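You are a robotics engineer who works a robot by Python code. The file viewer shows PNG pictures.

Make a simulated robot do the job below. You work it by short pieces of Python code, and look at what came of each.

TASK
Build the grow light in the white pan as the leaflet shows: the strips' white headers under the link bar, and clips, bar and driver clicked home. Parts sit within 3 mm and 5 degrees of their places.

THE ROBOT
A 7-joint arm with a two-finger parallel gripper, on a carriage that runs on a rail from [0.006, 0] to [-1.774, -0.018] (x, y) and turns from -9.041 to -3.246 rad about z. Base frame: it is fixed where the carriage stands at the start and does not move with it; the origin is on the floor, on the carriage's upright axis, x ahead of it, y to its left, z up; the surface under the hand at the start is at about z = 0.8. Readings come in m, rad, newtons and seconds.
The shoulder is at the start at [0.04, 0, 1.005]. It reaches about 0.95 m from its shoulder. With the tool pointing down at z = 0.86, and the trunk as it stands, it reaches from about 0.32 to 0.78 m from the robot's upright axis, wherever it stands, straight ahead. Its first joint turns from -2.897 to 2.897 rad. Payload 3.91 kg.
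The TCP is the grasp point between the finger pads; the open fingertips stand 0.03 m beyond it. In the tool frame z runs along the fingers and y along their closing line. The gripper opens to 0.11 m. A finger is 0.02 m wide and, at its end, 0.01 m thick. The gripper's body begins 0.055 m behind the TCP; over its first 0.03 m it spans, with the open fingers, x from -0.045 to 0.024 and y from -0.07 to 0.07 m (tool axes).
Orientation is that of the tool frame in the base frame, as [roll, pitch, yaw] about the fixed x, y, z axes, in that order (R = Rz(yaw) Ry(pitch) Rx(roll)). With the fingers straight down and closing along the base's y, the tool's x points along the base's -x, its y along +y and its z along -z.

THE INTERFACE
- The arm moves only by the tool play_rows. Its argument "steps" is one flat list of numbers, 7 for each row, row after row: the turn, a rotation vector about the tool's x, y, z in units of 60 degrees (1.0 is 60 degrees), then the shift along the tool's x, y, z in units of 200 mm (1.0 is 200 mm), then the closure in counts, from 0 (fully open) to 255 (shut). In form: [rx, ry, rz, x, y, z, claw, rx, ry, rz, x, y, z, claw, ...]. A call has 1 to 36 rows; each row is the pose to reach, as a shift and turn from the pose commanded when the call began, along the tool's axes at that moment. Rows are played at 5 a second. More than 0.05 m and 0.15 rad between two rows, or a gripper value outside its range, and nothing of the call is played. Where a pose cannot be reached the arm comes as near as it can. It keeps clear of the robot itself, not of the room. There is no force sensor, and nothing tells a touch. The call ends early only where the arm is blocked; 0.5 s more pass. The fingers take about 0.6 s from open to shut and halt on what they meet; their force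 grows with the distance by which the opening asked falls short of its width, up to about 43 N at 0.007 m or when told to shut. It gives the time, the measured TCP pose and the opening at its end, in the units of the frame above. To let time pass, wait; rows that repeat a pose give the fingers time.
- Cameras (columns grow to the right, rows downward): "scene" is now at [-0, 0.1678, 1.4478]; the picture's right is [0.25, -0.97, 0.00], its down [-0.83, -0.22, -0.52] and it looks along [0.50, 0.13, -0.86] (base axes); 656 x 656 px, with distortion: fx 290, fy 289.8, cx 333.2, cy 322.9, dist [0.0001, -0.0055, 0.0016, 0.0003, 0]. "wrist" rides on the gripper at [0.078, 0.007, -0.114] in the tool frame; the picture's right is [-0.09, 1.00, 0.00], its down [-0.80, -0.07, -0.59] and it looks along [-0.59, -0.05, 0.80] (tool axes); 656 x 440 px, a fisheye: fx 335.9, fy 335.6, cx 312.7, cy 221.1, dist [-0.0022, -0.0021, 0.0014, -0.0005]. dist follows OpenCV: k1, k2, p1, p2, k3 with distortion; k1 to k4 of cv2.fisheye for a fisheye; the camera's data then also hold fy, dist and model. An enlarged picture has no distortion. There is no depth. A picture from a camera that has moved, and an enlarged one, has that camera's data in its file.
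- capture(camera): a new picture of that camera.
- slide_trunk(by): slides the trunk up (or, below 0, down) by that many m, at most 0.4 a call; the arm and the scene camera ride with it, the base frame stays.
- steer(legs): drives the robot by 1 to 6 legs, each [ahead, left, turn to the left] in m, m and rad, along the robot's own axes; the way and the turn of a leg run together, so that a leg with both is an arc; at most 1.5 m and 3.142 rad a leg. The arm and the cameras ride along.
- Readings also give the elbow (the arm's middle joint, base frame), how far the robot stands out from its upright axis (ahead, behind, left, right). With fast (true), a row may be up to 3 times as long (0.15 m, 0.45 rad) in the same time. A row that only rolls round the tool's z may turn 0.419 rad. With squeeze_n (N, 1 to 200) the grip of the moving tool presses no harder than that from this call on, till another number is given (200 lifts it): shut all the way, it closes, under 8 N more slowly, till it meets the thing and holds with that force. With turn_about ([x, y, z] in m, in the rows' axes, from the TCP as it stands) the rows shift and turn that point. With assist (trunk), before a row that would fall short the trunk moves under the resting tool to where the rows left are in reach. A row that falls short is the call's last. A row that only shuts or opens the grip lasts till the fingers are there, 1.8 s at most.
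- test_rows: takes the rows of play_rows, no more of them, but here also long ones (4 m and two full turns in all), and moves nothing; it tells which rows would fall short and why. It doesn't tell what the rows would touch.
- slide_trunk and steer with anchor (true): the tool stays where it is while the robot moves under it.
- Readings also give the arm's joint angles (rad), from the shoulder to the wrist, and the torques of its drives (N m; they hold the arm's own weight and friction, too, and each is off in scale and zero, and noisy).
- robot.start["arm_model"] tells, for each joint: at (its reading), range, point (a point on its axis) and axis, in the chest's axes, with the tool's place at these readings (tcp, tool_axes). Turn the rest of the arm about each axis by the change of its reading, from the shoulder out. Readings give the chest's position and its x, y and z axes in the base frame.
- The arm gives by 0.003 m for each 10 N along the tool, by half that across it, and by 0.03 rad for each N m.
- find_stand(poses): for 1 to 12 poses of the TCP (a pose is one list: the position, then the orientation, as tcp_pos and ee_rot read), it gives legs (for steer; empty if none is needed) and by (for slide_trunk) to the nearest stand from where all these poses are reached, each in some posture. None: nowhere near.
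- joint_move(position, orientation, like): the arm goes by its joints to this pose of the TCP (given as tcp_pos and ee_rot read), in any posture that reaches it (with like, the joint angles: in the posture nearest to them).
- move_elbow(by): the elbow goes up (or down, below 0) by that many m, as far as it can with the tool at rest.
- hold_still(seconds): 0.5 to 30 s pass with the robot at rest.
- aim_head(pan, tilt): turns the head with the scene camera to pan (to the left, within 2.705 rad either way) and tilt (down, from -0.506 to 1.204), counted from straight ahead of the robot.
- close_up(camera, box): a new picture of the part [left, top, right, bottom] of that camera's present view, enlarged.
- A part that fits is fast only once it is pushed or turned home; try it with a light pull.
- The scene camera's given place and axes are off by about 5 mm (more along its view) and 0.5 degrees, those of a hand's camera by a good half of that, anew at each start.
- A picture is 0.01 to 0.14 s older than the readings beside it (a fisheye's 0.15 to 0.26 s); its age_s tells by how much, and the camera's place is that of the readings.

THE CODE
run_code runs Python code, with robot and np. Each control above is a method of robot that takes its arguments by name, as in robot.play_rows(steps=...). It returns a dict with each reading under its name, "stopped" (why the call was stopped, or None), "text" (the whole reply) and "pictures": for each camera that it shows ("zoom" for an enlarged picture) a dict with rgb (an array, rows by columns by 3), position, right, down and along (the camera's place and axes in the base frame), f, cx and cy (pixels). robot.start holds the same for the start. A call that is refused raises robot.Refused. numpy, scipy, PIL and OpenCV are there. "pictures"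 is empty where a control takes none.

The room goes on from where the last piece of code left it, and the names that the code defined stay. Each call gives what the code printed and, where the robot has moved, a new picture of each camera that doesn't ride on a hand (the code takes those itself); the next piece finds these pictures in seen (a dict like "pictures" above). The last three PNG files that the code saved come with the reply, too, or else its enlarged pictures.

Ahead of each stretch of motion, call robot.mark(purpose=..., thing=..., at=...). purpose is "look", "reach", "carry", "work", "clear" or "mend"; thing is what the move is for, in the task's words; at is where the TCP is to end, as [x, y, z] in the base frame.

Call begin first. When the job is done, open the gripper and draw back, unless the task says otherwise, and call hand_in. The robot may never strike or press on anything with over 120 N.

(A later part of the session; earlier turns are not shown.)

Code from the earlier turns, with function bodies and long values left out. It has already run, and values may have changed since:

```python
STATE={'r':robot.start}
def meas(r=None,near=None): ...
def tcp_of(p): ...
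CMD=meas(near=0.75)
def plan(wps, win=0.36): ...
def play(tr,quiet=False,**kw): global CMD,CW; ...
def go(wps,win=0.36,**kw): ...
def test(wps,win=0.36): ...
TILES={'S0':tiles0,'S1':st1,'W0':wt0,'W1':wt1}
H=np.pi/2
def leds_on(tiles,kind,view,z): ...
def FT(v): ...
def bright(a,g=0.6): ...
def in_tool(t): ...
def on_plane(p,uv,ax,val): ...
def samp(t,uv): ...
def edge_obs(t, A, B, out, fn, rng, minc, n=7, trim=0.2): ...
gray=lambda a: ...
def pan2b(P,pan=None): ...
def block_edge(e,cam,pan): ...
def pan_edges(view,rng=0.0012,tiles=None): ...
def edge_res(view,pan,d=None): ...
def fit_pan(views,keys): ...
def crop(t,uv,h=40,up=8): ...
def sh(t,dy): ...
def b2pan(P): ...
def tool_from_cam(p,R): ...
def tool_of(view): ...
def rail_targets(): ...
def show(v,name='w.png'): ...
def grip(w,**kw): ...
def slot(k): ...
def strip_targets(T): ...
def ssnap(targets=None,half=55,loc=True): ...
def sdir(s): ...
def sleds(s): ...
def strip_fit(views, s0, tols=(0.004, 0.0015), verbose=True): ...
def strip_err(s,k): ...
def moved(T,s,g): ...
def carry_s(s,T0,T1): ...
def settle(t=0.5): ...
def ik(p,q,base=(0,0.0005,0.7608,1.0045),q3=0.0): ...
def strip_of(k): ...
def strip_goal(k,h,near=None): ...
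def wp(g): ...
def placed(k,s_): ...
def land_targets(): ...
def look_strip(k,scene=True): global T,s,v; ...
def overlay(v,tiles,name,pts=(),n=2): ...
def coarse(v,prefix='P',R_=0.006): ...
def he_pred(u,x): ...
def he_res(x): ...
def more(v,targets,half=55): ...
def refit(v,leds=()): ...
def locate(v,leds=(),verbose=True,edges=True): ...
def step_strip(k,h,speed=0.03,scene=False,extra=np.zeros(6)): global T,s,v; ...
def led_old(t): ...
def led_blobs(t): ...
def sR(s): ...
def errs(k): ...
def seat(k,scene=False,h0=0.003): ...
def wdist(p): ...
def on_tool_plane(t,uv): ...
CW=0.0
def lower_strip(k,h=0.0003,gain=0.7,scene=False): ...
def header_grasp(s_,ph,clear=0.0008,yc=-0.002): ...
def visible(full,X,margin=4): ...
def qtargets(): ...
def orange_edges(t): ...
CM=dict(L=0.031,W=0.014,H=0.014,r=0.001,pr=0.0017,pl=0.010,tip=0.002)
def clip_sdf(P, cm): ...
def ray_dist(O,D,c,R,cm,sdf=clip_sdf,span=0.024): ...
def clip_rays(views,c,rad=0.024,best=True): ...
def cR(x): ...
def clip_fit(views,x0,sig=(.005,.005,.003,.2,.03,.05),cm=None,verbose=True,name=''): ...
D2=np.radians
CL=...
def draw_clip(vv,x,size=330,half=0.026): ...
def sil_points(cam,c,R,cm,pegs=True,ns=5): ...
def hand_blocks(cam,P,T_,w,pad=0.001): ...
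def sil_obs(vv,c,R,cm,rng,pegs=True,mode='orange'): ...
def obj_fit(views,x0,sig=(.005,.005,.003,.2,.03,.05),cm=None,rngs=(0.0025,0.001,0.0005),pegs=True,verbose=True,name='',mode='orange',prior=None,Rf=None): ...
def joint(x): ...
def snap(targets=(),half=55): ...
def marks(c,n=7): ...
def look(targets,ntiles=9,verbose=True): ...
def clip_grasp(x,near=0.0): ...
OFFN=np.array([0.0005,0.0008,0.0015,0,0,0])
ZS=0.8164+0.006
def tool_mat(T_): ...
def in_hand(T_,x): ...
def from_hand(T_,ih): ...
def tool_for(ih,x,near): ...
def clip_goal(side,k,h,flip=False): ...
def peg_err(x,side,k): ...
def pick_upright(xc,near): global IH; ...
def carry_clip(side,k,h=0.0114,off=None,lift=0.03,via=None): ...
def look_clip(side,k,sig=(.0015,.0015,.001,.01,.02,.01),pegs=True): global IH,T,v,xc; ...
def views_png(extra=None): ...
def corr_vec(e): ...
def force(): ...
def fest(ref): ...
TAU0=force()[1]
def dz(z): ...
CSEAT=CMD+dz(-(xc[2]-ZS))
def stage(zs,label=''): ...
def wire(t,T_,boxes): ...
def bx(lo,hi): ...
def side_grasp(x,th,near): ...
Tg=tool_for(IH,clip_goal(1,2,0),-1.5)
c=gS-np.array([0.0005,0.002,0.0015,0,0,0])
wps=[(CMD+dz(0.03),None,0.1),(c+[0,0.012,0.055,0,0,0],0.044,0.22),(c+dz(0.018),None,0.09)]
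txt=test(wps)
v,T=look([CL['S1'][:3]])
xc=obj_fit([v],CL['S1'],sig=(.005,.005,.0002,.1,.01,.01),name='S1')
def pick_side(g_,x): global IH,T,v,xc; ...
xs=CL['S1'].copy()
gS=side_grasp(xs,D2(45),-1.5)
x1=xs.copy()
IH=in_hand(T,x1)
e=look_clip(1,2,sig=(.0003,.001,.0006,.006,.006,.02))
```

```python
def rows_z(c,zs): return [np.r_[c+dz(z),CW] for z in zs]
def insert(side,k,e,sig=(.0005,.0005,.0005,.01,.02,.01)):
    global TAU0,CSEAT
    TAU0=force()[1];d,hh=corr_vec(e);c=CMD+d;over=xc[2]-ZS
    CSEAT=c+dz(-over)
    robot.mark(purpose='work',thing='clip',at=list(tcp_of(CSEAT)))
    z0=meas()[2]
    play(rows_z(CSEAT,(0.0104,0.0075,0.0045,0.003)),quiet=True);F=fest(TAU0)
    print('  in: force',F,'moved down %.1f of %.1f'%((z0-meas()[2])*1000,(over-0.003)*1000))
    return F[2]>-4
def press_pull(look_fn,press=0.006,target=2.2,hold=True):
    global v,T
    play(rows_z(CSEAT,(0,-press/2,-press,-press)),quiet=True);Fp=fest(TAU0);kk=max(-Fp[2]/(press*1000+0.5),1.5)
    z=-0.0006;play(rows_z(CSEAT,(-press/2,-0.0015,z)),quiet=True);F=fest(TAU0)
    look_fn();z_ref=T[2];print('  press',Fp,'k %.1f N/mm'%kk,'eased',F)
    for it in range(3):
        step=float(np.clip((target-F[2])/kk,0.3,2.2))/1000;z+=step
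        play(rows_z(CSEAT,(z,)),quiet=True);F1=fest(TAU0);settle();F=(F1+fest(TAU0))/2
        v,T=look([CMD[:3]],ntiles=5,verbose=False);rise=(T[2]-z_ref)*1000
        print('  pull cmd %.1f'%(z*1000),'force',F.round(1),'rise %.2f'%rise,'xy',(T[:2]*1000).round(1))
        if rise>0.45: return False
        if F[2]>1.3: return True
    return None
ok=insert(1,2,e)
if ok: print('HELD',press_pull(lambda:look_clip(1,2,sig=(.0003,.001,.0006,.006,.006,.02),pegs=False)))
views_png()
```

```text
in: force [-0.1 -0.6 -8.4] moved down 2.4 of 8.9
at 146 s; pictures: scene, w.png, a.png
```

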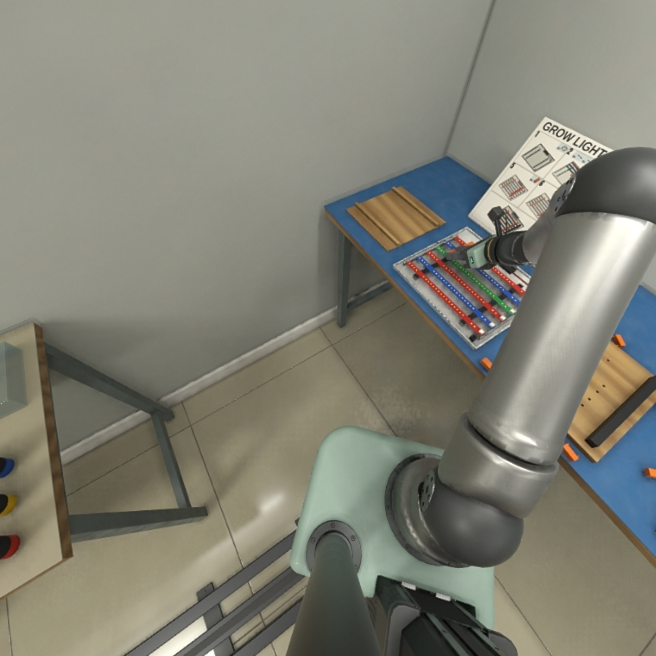

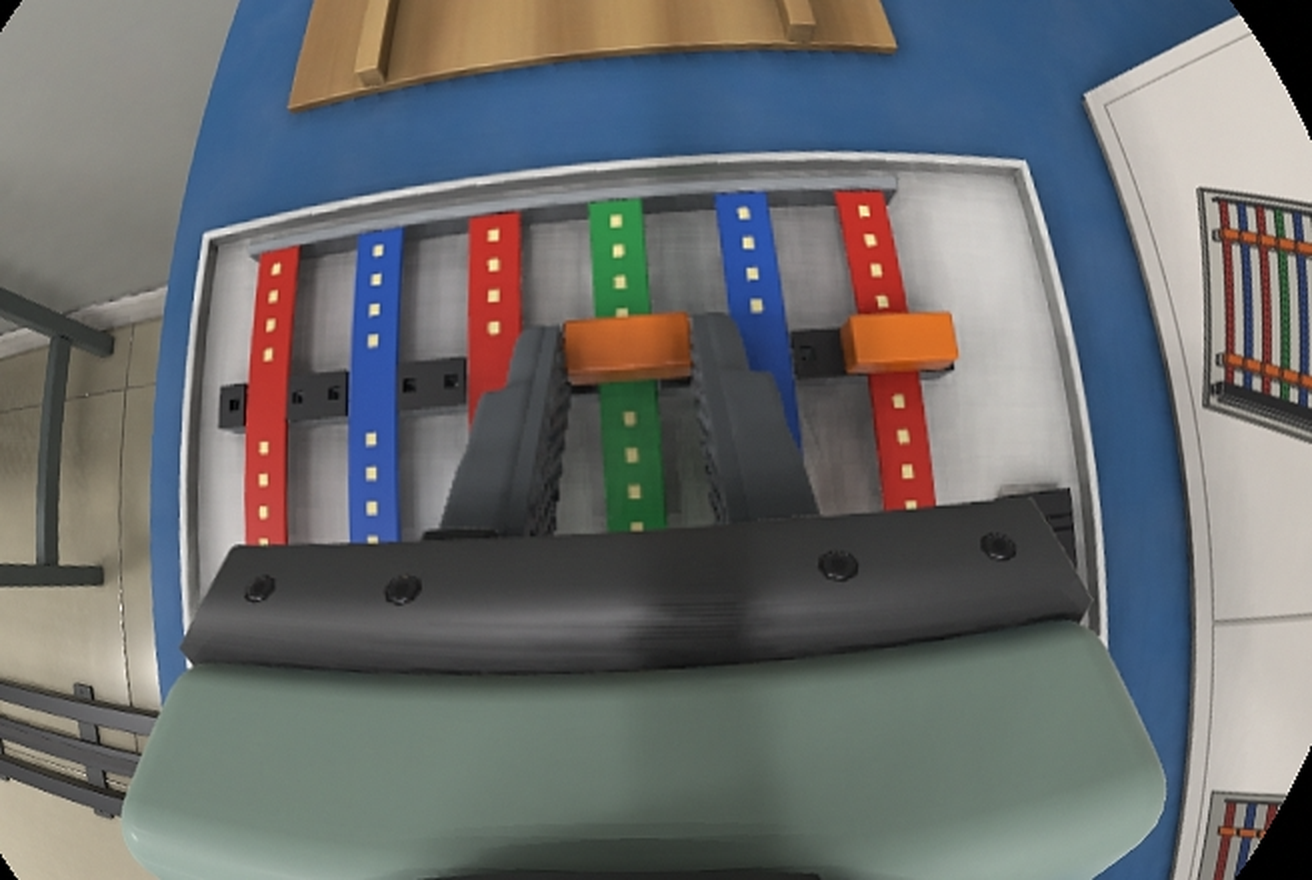

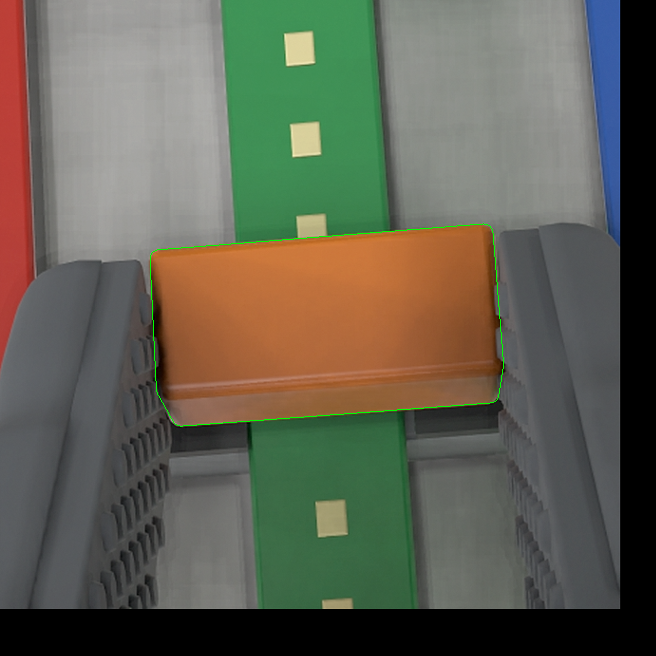

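```python
e=look_clip(1,2,sig=(.0003,.001,.0006,.006,.006,.03),pegs=False)
sv=ssnap([pan2b([slot(2),0.09,0.82]),(0.47,0.33,0.816)],half=28)
views_png(bright(TILES[sv][0]['rgb'],0.7))
```

```text
W66 edges 12 pts 34 res mm 0.031 tool [0.4951, 0.4605, 0.8337, -1.5617, -0.8015, 0.002] -cmd [  1.5   2.5   7.2  -1.6 -11.    2. ] d-d0 [-0.3  0.1  0.1 -1.4  1.2 -4.7]
  clip [0.4951, 0.4618, 0.83, 0.011, -0.0018, 0.0131] n [18] inl 1.00 med 0.008 sd [0.3, 0.2, 0.6, 3.5, 5.8, 12.0]
  in hand mm [-1.76 -0.    3.5 ] tau [-0.02, -16.52, -1.57, -3.06, -0.36, -0.46, 0.06]
  pegs (u,v,height over holes) mm [[0.57, 1.52, -0.71], [0.57, 1.5, -0.67]] body over seat 7.61 tilt [-2. 13.]
S22 edges 23 res 0.071 d [-0.4 -0.3  0.6 -0.7  0.2 -0.2]
at 146 s; pictures: w.png, a.png
```

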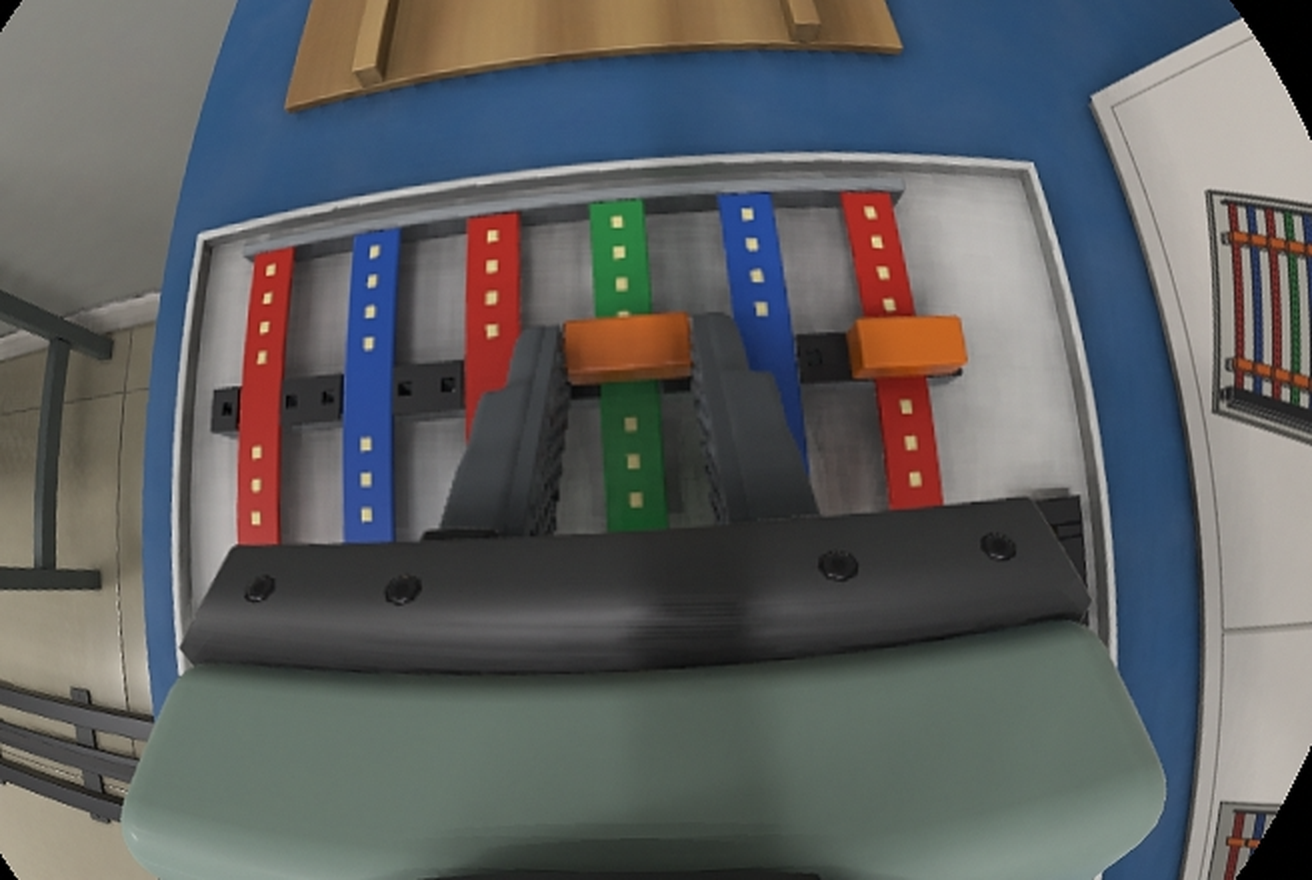

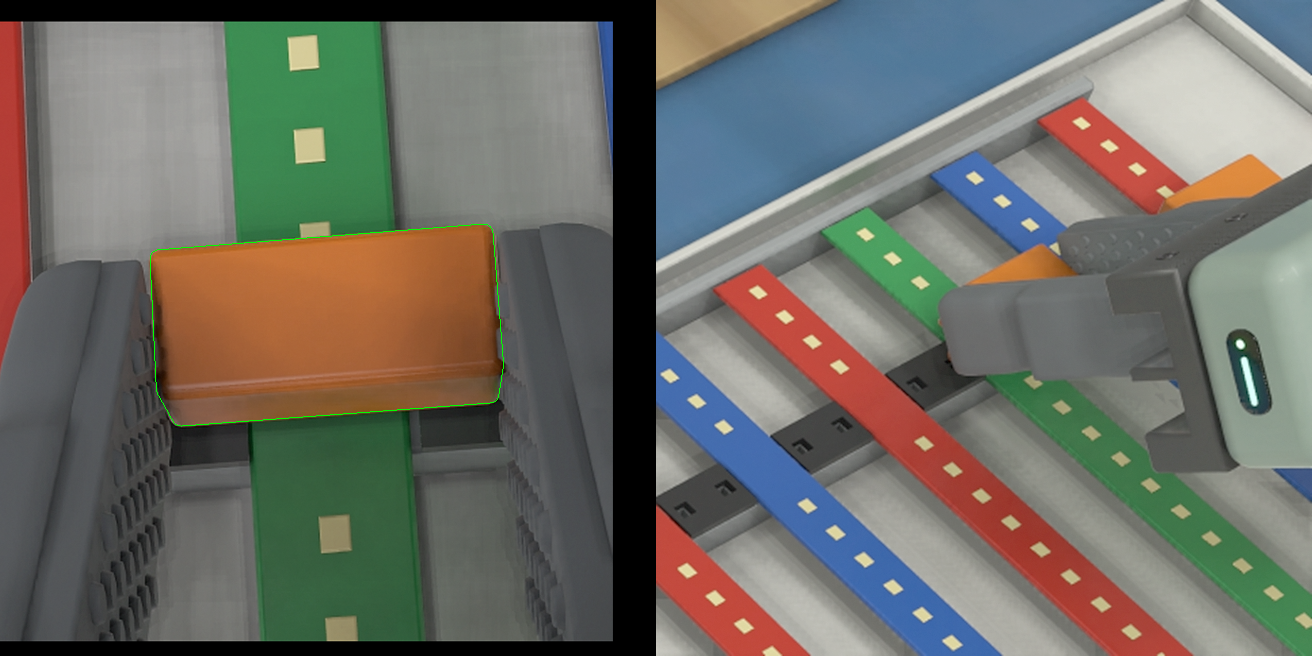

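```python
d,hh=corr_vec(e);d[3]=0
CSEAT=CSEAT+d*0.9
play([np.r_[CMD+dz(0.004),CW],np.r_[CSEAT+dz(0.0088),CW],np.r_[CSEAT+dz(0.0068),CW]],quiet=True);settle()
e=look_clip(1,2,sig=(.0003,.001,.0006,.006,.006,.02),pegs=False);print(fest(TAU0))
```

```text
W67 edges 12 pts 36 res mm 0.037 tool [0.4942, 0.4587, 0.8328, -1.5596, -0.793, -0.002] -cmd [ 1.   2.1  2.5  0.6 -2.5 -2. ] d-d0 [-0.7  1.5 -1.3 -0.6  2.3  0.1]
  clip [0.4941, 0.46, 0.8291, 0.013, 0.0022, 0.0059] n [18] inl 1.00 med 0.008 sd [0.3, 0.2, 0.5, 3.5, 5.8, 11.1]
  in hand mm [-1.76 -0.    3.52] tau [-0.78, -21.23, -1.04, -5.85, 0.43, 0.46, 0.0]
  pegs (u,v,height over holes) mm [[-0.45, -0.41, -1.59], [-0.45, -0.39, -1.64]] body over seat 6.68 tilt [2. 6.]
[-0.4  0.3 -0.8]
at 148 s; pictures: scene, 1134_zoom.png, 1135_zoom.png, 1136_zoom.png
```

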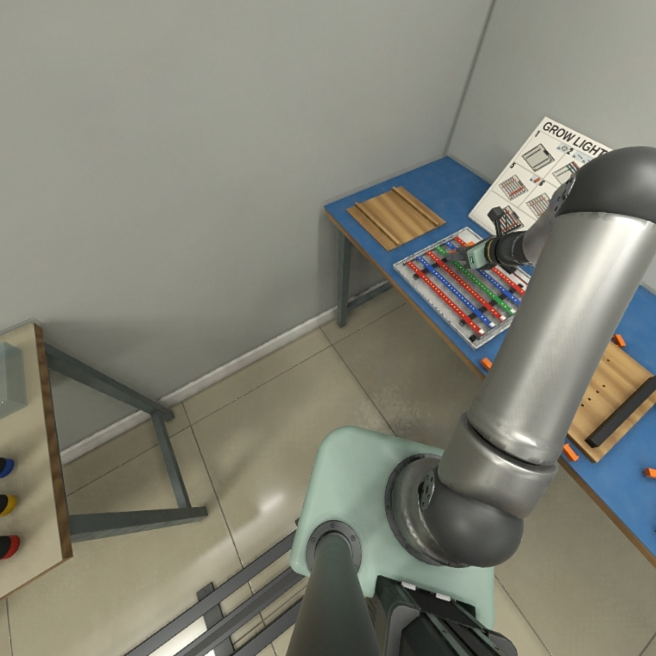

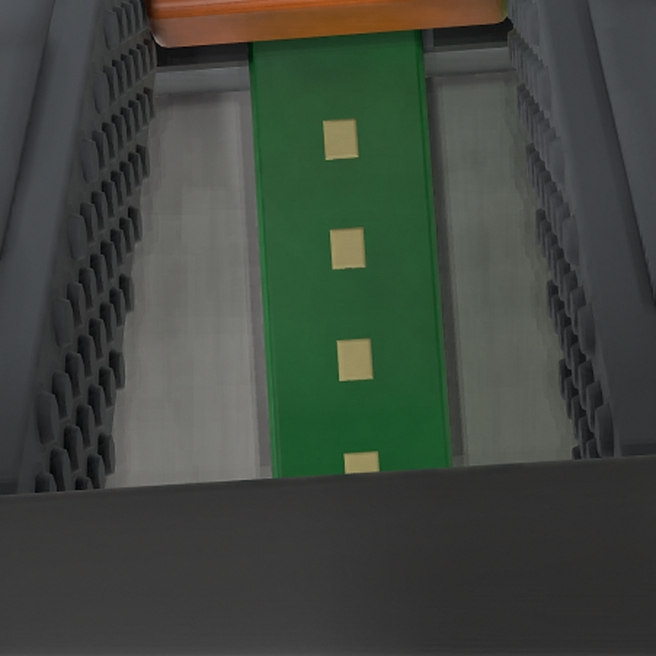

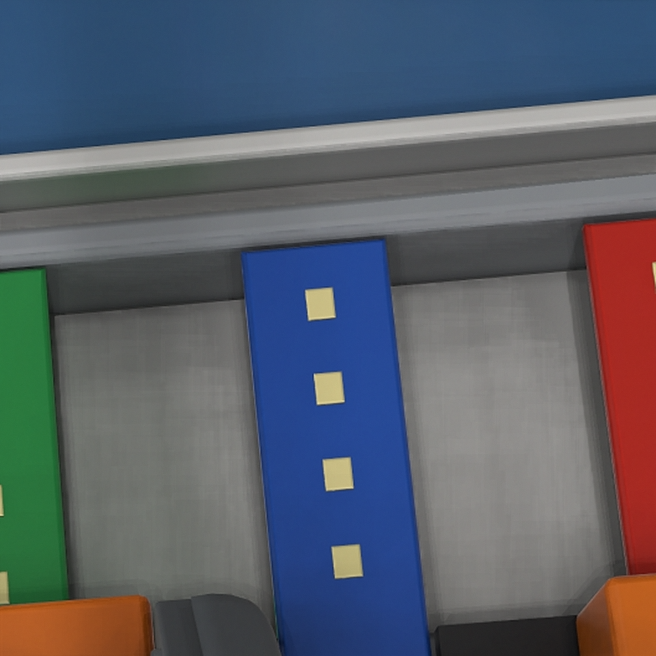

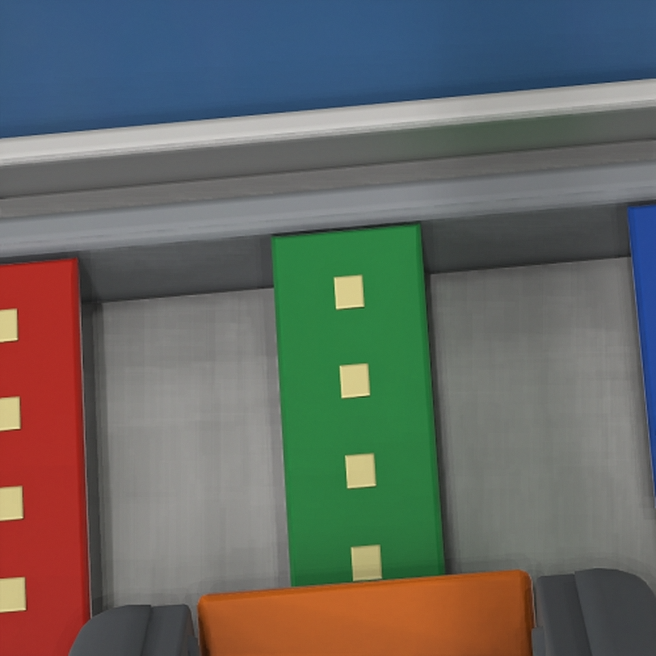

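```python
def press_pull(look_fn,press=0.007,target=2.2,pre=(0.004,)):
    global v,T
    play(rows_z(CSEAT,tuple(pre)+(0.0005,-press/2,-press,-press)),quiet=True);Fp=fest(TAU0);kk=max(-Fp[2]/(press*1000+0.5),1.3)
    z=-0.0006;play(rows_z(CSEAT,(-press/2,-0.0015,z)),quiet=True);F=fest(TAU0)
    e_=look_fn();z_ref=T[2];print('  press',Fp,'k %.1f N/mm'%kk,'eased',F)
    if e_ is False: return 'not seated'
    for it in range(3):
        step=float(np.clip((target-F[2])/kk,0.3,2.2))/1000;z+=step
        play(rows_z(CSEAT,(z,)),quiet=True);F1=fest(TAU0);settle();F=(F1+fest(TAU0))/2
        v,T=look([CMD[:3]],ntiles=5,verbose=False);rise=(T[2]-z_ref)*1000
        print('  pull cmd %.1f'%(z*1000),'force',F.round(1),'rise %.2f'%rise,'xy',(T[:2]*1000).round(1))
        if rise>0.45: return False
        if F[2]>1.3: return True
    return None
def seated_clip(side,k,sig):
    look_clip(side,k,sig=sig,pegs=False);return bool(xc[2]-ZS<0.0008)
SIGS=(.0003,.001,.0006,.006,.006,.02);SIGU=(.0005,.0005,.0005,.01,.02,.01)
CSEAT=CMD+dz(-(xc[2]-ZS))+[0.0002,0.0002,0,0,0,0]
print('HELD',press_pull(lambda:seated_clip(1,2,SIGS)));show(v)
```

```text
W68 edges 11 pts 35 res mm 0.026 tool [0.4946, 0.4591, 0.8263, -1.5571, -0.7921, 0.0021] -cmd [ 1.3  2.3  3.2  3.1 -1.5  2.1] d-d0 [-0.8 -0.6 -0.2  0.9  0.8 -1.9]
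  clip [0.4946, 0.4603, 0.8225, 0.0098, -0.0003, 0.0104] n [18] inl 1.00 med 0.019 sd [0.3, 0.2, 0.5, 3.5, 5.8, 10.9]
  in hand mm [-1.84 -0.    3.56] tau [-1.72, -20.5, -0.89, -6.95, 0.82, 0.28, 0.21]
  pegs (u,v,height over holes) mm [[0.04, 0.04, -8.25], [0.04, -0.02, -8.24]] body over seat 0.05 tilt [-0. 10.]
  press [ -0.6   1.  -13.5] k 1.8 N/mm eased [ 1.8  3.7 -2.6]
  pull cmd 1.6 force [-0.3  3.2  4.2] rise 0.04 xy [494.5 459.1]
HELD True
at 151 s; pictures: scene, w.png
```

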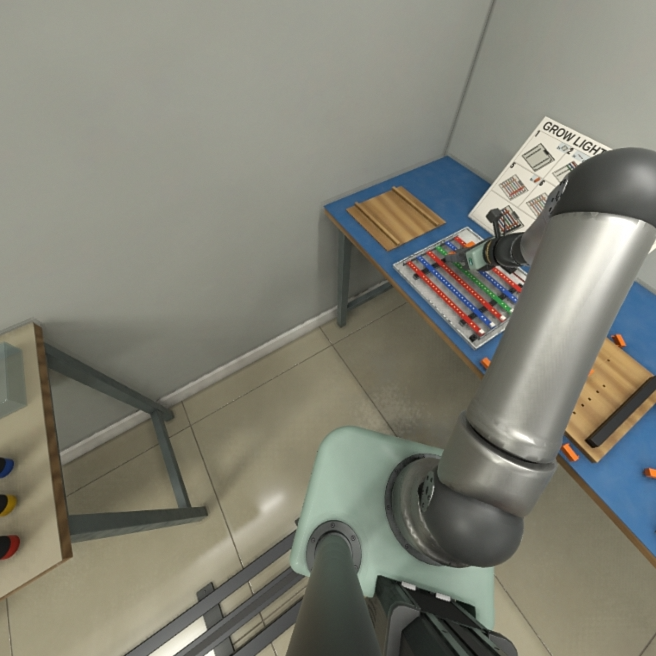

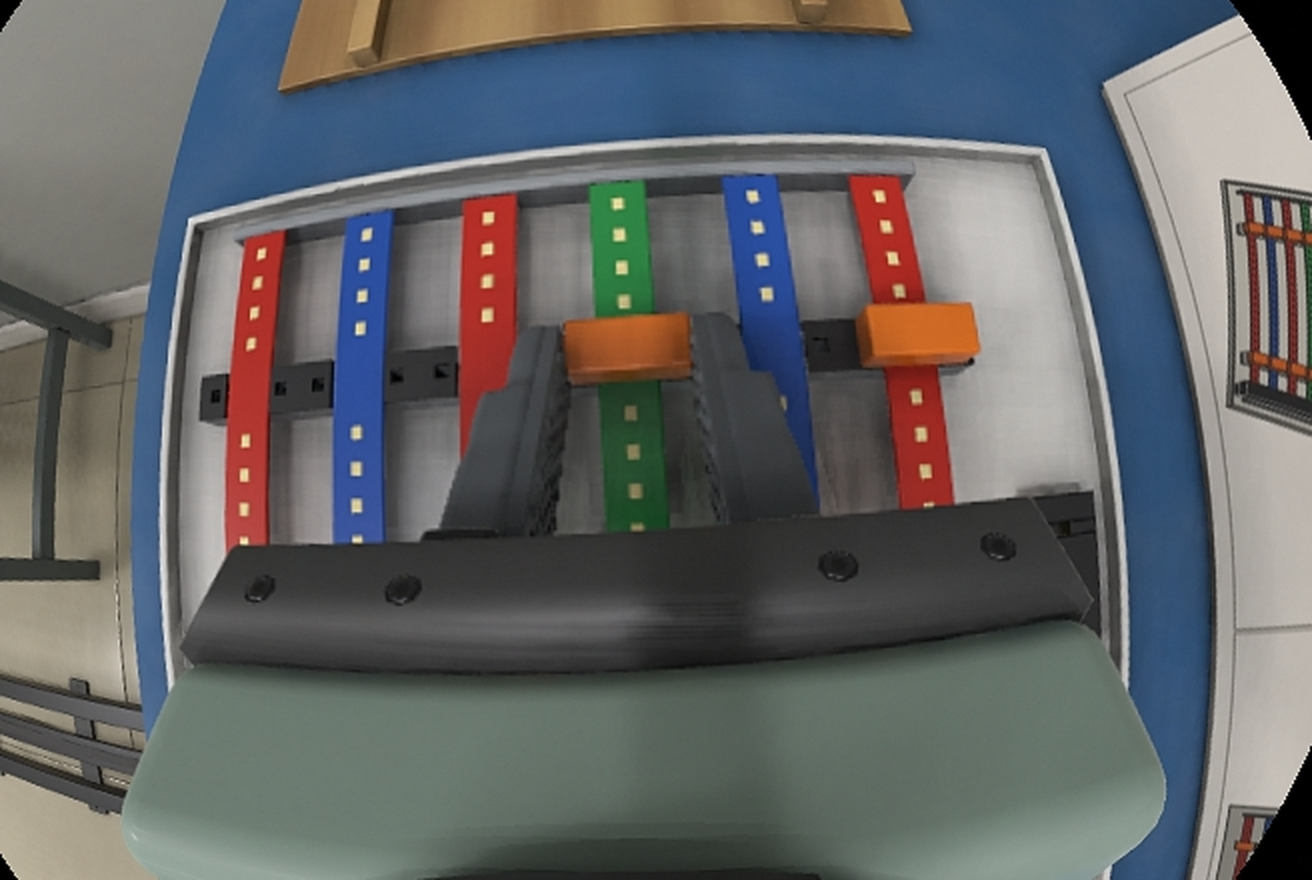

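```python
import inspect
print(np.round(CMD,4), np.round(meas(),4), CSEAT)
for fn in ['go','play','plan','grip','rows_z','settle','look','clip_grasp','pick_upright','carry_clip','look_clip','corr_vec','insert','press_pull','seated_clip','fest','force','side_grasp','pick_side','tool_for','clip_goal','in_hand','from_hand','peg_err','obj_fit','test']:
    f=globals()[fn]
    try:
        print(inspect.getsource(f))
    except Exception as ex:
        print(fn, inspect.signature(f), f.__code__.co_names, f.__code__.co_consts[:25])
```

```text
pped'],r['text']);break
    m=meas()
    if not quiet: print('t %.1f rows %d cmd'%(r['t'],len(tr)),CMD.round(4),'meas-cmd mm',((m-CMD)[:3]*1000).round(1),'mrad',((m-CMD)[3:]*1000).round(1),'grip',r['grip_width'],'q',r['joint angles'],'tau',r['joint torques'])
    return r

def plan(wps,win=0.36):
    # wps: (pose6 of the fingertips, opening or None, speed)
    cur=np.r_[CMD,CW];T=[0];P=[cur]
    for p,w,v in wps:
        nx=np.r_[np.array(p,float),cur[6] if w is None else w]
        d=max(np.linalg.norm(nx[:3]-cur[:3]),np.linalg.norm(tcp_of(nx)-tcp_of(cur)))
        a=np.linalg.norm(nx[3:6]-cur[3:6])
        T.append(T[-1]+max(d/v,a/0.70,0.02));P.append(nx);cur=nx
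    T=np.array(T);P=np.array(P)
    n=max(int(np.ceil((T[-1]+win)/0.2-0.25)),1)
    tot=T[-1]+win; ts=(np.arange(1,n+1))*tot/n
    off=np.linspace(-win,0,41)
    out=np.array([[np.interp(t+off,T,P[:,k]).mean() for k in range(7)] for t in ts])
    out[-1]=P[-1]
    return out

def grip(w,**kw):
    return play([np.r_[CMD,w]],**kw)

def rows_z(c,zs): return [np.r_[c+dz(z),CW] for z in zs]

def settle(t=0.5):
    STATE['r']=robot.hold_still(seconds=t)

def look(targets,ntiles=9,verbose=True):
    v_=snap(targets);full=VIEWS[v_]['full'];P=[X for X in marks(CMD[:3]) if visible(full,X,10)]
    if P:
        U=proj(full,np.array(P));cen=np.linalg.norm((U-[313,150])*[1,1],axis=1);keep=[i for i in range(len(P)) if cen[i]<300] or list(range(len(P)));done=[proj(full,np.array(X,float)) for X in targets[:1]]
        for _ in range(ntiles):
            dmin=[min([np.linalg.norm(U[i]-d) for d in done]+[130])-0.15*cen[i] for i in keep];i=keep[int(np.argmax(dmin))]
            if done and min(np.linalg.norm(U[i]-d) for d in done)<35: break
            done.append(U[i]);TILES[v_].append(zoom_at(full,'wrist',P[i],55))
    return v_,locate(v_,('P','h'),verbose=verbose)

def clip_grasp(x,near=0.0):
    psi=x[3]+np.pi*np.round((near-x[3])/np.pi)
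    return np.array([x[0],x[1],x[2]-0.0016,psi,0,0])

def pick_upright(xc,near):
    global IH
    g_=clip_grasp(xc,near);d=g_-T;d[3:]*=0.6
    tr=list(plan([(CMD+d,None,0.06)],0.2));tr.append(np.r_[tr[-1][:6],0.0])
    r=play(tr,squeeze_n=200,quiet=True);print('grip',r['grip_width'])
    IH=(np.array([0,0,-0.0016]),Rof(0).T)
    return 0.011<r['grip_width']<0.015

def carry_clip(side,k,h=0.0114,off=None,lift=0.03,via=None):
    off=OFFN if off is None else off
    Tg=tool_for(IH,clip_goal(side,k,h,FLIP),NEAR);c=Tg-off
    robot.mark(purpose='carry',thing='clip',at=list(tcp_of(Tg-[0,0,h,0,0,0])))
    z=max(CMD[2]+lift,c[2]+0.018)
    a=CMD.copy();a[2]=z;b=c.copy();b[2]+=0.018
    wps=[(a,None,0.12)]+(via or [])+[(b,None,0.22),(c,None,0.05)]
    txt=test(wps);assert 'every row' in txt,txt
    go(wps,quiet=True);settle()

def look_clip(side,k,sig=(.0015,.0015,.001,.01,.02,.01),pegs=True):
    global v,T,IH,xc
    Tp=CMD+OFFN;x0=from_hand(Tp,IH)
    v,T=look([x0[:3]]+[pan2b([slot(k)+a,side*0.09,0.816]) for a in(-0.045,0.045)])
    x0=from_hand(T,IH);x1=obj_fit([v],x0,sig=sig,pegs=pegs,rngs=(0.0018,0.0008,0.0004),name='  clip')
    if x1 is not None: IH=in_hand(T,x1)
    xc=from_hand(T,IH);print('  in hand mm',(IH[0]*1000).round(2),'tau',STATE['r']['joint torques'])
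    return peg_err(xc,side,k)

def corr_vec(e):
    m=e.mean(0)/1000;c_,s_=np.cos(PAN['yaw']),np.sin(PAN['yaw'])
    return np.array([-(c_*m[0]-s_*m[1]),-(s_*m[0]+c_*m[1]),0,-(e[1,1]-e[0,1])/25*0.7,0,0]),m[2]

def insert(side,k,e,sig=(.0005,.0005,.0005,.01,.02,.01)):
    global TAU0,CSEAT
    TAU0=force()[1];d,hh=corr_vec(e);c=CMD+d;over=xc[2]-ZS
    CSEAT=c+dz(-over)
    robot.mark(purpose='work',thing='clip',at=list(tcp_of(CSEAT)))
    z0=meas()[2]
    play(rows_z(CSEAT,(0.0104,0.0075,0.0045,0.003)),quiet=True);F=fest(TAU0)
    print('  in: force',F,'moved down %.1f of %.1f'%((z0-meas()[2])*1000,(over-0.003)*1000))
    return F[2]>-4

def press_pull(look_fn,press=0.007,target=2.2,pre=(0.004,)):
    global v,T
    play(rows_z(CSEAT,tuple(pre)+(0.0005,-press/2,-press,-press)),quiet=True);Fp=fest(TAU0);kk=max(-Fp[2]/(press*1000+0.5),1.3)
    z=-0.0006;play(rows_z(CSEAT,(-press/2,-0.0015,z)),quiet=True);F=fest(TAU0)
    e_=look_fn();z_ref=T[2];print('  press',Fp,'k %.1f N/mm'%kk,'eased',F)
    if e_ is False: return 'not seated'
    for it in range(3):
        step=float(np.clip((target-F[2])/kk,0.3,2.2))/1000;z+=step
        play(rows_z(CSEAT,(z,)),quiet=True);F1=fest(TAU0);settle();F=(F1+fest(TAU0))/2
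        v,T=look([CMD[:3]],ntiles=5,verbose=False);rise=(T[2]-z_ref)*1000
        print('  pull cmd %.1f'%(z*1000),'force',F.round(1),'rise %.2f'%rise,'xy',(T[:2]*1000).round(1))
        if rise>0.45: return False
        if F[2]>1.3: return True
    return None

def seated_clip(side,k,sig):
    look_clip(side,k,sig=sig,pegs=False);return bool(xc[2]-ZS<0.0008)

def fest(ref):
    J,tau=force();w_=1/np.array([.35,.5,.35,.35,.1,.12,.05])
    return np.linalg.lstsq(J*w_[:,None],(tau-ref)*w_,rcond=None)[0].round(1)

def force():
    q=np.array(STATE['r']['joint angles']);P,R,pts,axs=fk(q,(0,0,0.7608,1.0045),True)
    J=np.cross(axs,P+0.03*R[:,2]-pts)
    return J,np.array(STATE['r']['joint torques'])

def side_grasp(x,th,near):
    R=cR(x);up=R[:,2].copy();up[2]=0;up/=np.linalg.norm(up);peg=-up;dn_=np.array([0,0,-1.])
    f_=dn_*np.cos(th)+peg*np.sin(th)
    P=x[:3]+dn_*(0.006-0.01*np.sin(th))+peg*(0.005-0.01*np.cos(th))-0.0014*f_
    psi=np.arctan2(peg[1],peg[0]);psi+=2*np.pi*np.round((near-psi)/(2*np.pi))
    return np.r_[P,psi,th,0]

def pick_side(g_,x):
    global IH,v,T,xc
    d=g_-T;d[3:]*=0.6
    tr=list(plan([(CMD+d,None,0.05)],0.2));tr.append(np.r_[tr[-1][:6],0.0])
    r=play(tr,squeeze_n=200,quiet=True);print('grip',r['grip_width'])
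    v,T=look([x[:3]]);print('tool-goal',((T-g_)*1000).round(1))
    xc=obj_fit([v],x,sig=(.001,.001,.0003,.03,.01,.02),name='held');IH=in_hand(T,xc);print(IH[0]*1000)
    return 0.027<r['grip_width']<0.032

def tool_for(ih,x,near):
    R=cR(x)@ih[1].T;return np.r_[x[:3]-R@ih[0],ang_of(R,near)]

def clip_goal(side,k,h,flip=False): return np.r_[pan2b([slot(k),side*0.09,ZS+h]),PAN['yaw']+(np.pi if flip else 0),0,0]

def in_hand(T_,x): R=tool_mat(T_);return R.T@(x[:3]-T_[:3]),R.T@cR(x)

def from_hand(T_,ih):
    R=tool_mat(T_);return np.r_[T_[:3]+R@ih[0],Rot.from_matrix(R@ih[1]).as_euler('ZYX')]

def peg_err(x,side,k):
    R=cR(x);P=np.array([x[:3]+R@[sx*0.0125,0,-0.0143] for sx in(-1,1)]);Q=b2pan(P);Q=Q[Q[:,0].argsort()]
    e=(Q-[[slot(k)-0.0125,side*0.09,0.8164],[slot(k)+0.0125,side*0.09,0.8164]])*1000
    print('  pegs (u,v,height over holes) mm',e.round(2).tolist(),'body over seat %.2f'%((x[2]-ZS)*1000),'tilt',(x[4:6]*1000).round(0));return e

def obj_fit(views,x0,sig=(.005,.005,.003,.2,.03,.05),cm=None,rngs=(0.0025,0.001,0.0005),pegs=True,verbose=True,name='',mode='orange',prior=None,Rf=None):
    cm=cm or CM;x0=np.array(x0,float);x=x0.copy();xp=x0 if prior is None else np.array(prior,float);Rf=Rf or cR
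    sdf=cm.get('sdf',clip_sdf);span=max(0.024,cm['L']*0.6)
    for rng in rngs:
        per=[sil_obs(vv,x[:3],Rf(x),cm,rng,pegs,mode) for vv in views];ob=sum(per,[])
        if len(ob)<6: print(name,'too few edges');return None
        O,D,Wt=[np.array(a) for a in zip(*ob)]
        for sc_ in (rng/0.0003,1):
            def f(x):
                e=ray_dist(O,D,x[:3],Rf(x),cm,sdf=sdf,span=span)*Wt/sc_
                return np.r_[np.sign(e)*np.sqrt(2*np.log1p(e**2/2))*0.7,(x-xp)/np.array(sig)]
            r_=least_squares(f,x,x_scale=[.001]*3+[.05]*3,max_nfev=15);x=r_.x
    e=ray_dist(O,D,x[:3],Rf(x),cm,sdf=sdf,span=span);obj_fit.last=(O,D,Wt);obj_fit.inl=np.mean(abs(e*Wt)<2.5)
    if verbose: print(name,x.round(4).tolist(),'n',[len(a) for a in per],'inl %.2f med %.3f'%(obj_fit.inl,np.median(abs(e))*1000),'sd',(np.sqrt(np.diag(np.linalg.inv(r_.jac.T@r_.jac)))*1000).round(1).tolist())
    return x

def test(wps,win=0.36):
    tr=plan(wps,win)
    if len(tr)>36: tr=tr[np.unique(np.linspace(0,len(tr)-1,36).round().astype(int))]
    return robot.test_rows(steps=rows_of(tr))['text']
at 151 s; pictures: none, as the robot has not moved
```

```python
print(np.round(CMD,4), np.round(meas(),4), CSEAT, CW)
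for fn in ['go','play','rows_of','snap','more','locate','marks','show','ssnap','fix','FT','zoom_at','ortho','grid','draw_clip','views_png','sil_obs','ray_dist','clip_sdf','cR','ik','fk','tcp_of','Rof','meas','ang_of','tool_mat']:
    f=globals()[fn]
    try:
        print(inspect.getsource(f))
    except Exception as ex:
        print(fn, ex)
print(CM, SIGU, SIGS, OFFN)
```

```text
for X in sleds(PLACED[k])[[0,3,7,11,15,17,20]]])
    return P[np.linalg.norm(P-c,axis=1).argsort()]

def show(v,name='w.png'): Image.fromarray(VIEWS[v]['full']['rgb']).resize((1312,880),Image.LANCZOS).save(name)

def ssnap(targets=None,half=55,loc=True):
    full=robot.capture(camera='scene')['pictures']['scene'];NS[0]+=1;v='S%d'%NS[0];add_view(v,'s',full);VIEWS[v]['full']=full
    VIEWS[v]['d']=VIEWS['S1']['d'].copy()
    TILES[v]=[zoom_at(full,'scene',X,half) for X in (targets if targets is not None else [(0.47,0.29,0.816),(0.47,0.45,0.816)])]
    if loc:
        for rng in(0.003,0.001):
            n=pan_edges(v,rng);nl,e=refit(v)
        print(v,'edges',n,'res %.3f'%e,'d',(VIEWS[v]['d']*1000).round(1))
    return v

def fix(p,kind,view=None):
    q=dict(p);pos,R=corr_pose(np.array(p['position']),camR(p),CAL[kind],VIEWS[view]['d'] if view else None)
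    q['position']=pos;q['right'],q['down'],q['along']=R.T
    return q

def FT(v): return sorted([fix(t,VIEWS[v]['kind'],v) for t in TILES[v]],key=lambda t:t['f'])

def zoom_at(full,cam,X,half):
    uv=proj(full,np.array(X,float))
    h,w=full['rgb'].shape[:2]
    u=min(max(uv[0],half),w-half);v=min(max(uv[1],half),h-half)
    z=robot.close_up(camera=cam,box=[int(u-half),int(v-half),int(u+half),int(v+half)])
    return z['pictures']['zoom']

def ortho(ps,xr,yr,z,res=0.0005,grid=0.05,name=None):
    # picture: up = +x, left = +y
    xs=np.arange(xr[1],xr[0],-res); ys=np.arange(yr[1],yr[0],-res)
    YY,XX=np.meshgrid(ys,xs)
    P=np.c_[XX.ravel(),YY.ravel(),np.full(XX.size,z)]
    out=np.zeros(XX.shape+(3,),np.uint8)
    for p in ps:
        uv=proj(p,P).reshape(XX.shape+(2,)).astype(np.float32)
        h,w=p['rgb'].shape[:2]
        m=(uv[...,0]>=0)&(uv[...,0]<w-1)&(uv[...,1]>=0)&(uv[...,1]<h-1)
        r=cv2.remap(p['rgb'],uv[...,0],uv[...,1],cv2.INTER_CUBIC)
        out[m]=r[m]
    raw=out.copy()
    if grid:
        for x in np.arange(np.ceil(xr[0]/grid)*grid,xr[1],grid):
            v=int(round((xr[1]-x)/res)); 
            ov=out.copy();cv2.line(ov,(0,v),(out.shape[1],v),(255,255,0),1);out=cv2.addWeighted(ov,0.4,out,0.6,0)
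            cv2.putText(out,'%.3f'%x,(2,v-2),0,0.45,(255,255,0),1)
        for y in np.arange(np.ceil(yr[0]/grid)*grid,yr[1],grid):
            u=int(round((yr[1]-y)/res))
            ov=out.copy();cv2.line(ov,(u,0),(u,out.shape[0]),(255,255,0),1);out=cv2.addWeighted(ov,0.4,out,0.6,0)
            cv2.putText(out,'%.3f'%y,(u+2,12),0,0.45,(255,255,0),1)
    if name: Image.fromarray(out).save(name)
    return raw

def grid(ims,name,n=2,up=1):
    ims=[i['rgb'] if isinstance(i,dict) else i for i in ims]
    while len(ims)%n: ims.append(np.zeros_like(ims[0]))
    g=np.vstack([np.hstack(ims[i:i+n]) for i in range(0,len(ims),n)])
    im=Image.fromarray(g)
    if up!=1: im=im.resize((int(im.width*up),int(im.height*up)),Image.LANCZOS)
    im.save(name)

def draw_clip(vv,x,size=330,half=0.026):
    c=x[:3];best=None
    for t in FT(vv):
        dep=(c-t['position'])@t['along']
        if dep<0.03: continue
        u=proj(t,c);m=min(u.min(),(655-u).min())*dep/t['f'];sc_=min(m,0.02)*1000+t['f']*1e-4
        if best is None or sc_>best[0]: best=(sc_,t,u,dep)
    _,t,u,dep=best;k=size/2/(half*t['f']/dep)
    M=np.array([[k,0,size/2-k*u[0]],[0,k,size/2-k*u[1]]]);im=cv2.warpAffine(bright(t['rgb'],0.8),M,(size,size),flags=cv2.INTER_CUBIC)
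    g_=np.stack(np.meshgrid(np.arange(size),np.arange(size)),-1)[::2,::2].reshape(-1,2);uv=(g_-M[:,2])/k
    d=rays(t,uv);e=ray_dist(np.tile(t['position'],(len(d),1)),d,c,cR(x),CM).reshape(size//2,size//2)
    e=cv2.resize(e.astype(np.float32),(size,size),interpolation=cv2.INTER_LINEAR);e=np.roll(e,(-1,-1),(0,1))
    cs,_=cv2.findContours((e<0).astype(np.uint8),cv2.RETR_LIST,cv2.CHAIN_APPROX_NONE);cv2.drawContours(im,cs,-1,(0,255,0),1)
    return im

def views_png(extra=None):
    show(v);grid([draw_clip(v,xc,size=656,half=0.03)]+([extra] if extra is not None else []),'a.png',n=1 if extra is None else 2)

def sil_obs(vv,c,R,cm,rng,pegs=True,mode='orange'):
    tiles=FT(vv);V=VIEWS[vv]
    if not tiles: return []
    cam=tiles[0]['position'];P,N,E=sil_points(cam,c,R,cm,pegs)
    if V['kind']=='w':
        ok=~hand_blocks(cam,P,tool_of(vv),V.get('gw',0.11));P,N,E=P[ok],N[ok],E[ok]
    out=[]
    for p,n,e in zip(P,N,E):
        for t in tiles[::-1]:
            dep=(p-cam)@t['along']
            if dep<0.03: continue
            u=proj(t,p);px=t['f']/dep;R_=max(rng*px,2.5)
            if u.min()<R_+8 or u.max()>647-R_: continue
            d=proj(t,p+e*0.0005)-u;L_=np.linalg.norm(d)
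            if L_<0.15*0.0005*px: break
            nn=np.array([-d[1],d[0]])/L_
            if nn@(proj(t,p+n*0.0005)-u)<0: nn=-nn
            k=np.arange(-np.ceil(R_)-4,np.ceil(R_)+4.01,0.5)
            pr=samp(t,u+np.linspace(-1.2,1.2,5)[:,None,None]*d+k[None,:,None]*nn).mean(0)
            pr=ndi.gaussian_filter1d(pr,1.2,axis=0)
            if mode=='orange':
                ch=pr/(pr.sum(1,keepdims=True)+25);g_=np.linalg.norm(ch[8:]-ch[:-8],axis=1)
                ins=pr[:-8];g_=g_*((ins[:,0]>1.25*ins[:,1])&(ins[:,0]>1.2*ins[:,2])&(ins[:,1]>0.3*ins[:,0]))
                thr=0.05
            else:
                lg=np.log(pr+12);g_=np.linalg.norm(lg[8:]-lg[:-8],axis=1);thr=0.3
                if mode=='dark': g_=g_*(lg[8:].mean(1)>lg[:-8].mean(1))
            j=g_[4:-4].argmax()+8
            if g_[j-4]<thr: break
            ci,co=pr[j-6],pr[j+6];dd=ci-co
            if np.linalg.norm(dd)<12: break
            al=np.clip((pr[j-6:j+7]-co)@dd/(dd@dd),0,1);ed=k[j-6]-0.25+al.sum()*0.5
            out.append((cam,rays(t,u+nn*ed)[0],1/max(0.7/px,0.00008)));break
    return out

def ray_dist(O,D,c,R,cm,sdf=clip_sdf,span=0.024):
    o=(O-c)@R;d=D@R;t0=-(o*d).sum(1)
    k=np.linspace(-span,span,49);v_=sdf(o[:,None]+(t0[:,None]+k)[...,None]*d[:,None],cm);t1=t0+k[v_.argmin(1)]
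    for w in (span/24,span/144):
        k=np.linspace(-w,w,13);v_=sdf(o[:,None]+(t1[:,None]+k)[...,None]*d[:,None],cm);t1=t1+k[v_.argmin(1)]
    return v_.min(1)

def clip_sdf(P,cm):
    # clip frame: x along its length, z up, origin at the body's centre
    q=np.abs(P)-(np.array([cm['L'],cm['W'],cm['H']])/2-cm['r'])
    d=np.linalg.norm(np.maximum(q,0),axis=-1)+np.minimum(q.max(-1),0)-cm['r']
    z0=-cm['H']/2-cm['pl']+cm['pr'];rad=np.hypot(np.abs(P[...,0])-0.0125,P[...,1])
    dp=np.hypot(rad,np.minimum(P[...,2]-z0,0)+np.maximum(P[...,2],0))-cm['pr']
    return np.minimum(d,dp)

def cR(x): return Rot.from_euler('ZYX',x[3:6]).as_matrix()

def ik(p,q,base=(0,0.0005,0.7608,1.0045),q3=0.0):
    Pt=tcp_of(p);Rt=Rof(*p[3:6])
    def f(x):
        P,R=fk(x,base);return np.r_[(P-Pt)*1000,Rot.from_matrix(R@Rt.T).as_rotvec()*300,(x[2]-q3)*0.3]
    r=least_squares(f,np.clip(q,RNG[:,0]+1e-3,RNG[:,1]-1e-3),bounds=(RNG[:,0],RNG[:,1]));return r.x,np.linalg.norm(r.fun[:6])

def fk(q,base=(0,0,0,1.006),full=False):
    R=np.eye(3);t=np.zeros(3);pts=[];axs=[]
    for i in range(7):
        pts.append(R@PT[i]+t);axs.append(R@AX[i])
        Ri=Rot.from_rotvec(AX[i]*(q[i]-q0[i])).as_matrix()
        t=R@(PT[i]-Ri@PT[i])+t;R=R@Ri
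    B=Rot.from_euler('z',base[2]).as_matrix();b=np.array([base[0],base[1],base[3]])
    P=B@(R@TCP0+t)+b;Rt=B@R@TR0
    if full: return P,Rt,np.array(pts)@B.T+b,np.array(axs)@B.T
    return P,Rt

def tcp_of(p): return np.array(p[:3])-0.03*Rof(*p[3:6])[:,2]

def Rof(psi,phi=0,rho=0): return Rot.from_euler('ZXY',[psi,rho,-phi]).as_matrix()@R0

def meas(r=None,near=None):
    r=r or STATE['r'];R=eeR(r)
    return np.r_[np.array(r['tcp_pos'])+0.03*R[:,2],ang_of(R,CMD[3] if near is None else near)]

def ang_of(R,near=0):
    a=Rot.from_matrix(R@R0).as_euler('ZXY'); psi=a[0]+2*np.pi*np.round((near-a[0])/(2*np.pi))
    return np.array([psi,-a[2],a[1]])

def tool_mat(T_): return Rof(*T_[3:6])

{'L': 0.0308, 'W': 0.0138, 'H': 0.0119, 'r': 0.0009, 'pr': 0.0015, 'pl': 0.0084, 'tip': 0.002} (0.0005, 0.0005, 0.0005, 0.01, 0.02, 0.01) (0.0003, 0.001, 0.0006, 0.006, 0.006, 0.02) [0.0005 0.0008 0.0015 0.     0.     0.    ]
at 151 s; pictures: none, as the robot has not moved
```

```python
robot.mark(purpose='clear',thing='clip',at=list(tcp_of(CMD+dz(0.03))))
c=CMD+dz(-0.0016)
play([np.r_[c,CW],np.r_[c,0.042]],quiet=True)
g=clip_grasp(CL['E'],-1.5);hov=g-np.array([0.001,0.0015,0.002,0,0,0])+dz(0.018)
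robot.mark(purpose='reach',thing='clip',at=list(tcp_of(g)))
wps=[(CMD+dz(0.035),None,0.10),(hov+dz(0.03),0.028,0.22),(hov,0.028,0.08)]
txt=test(wps);print(txt[:200]);assert 'every row' in txt
go(wps);settle()
v,T=look([CL['E'][:3]]);xc=obj_fit([v],CL['E'],sig=(.005,.005,.0003,.1,.01,.01),name='E')
print('T-CMD',((T-CMD)*1000).round(1));views_png()
```

```text
every row is in reach
t 154.4 rows 12 cmd [ 0.468   0.1714  0.8287 -1.4092  0.      0.    ] meas-cmd mm [-0.2  0.8  0. ] mrad [-4.4 -5.   3.6] grip 0.0284 q [-0.075, 0.572, -0.642, 1.993, 0.513, 0.735, 1.293] tau [-0.48, -16.88, -3.55, -5.41, 0.08, -0.16, 0.02]
W70 edges 9 pts 8 res mm 0.041 tool [0.4687, 0.1747, 0.829, -1.414, -0.0041, 0.0023] -cmd [ 0.6  3.3  0.3 -4.8 -4.1  2.3] d-d0 [-0.  -0.6 -0.6 -0.7  0.7  0.7]
E [0.4691, 0.173, 0.8143, 1.7402, 0.0089, -0.022] n [29] inl 1.00 med 0.022 sd [0.0, 0.1, 0.3, 2.8, 9.4, 5.2]
T-CMD [ 0.6  3.3  0.3 -4.8 -4.1  2.3]
at 155 s; pictures: scene, w.png, a.png
```

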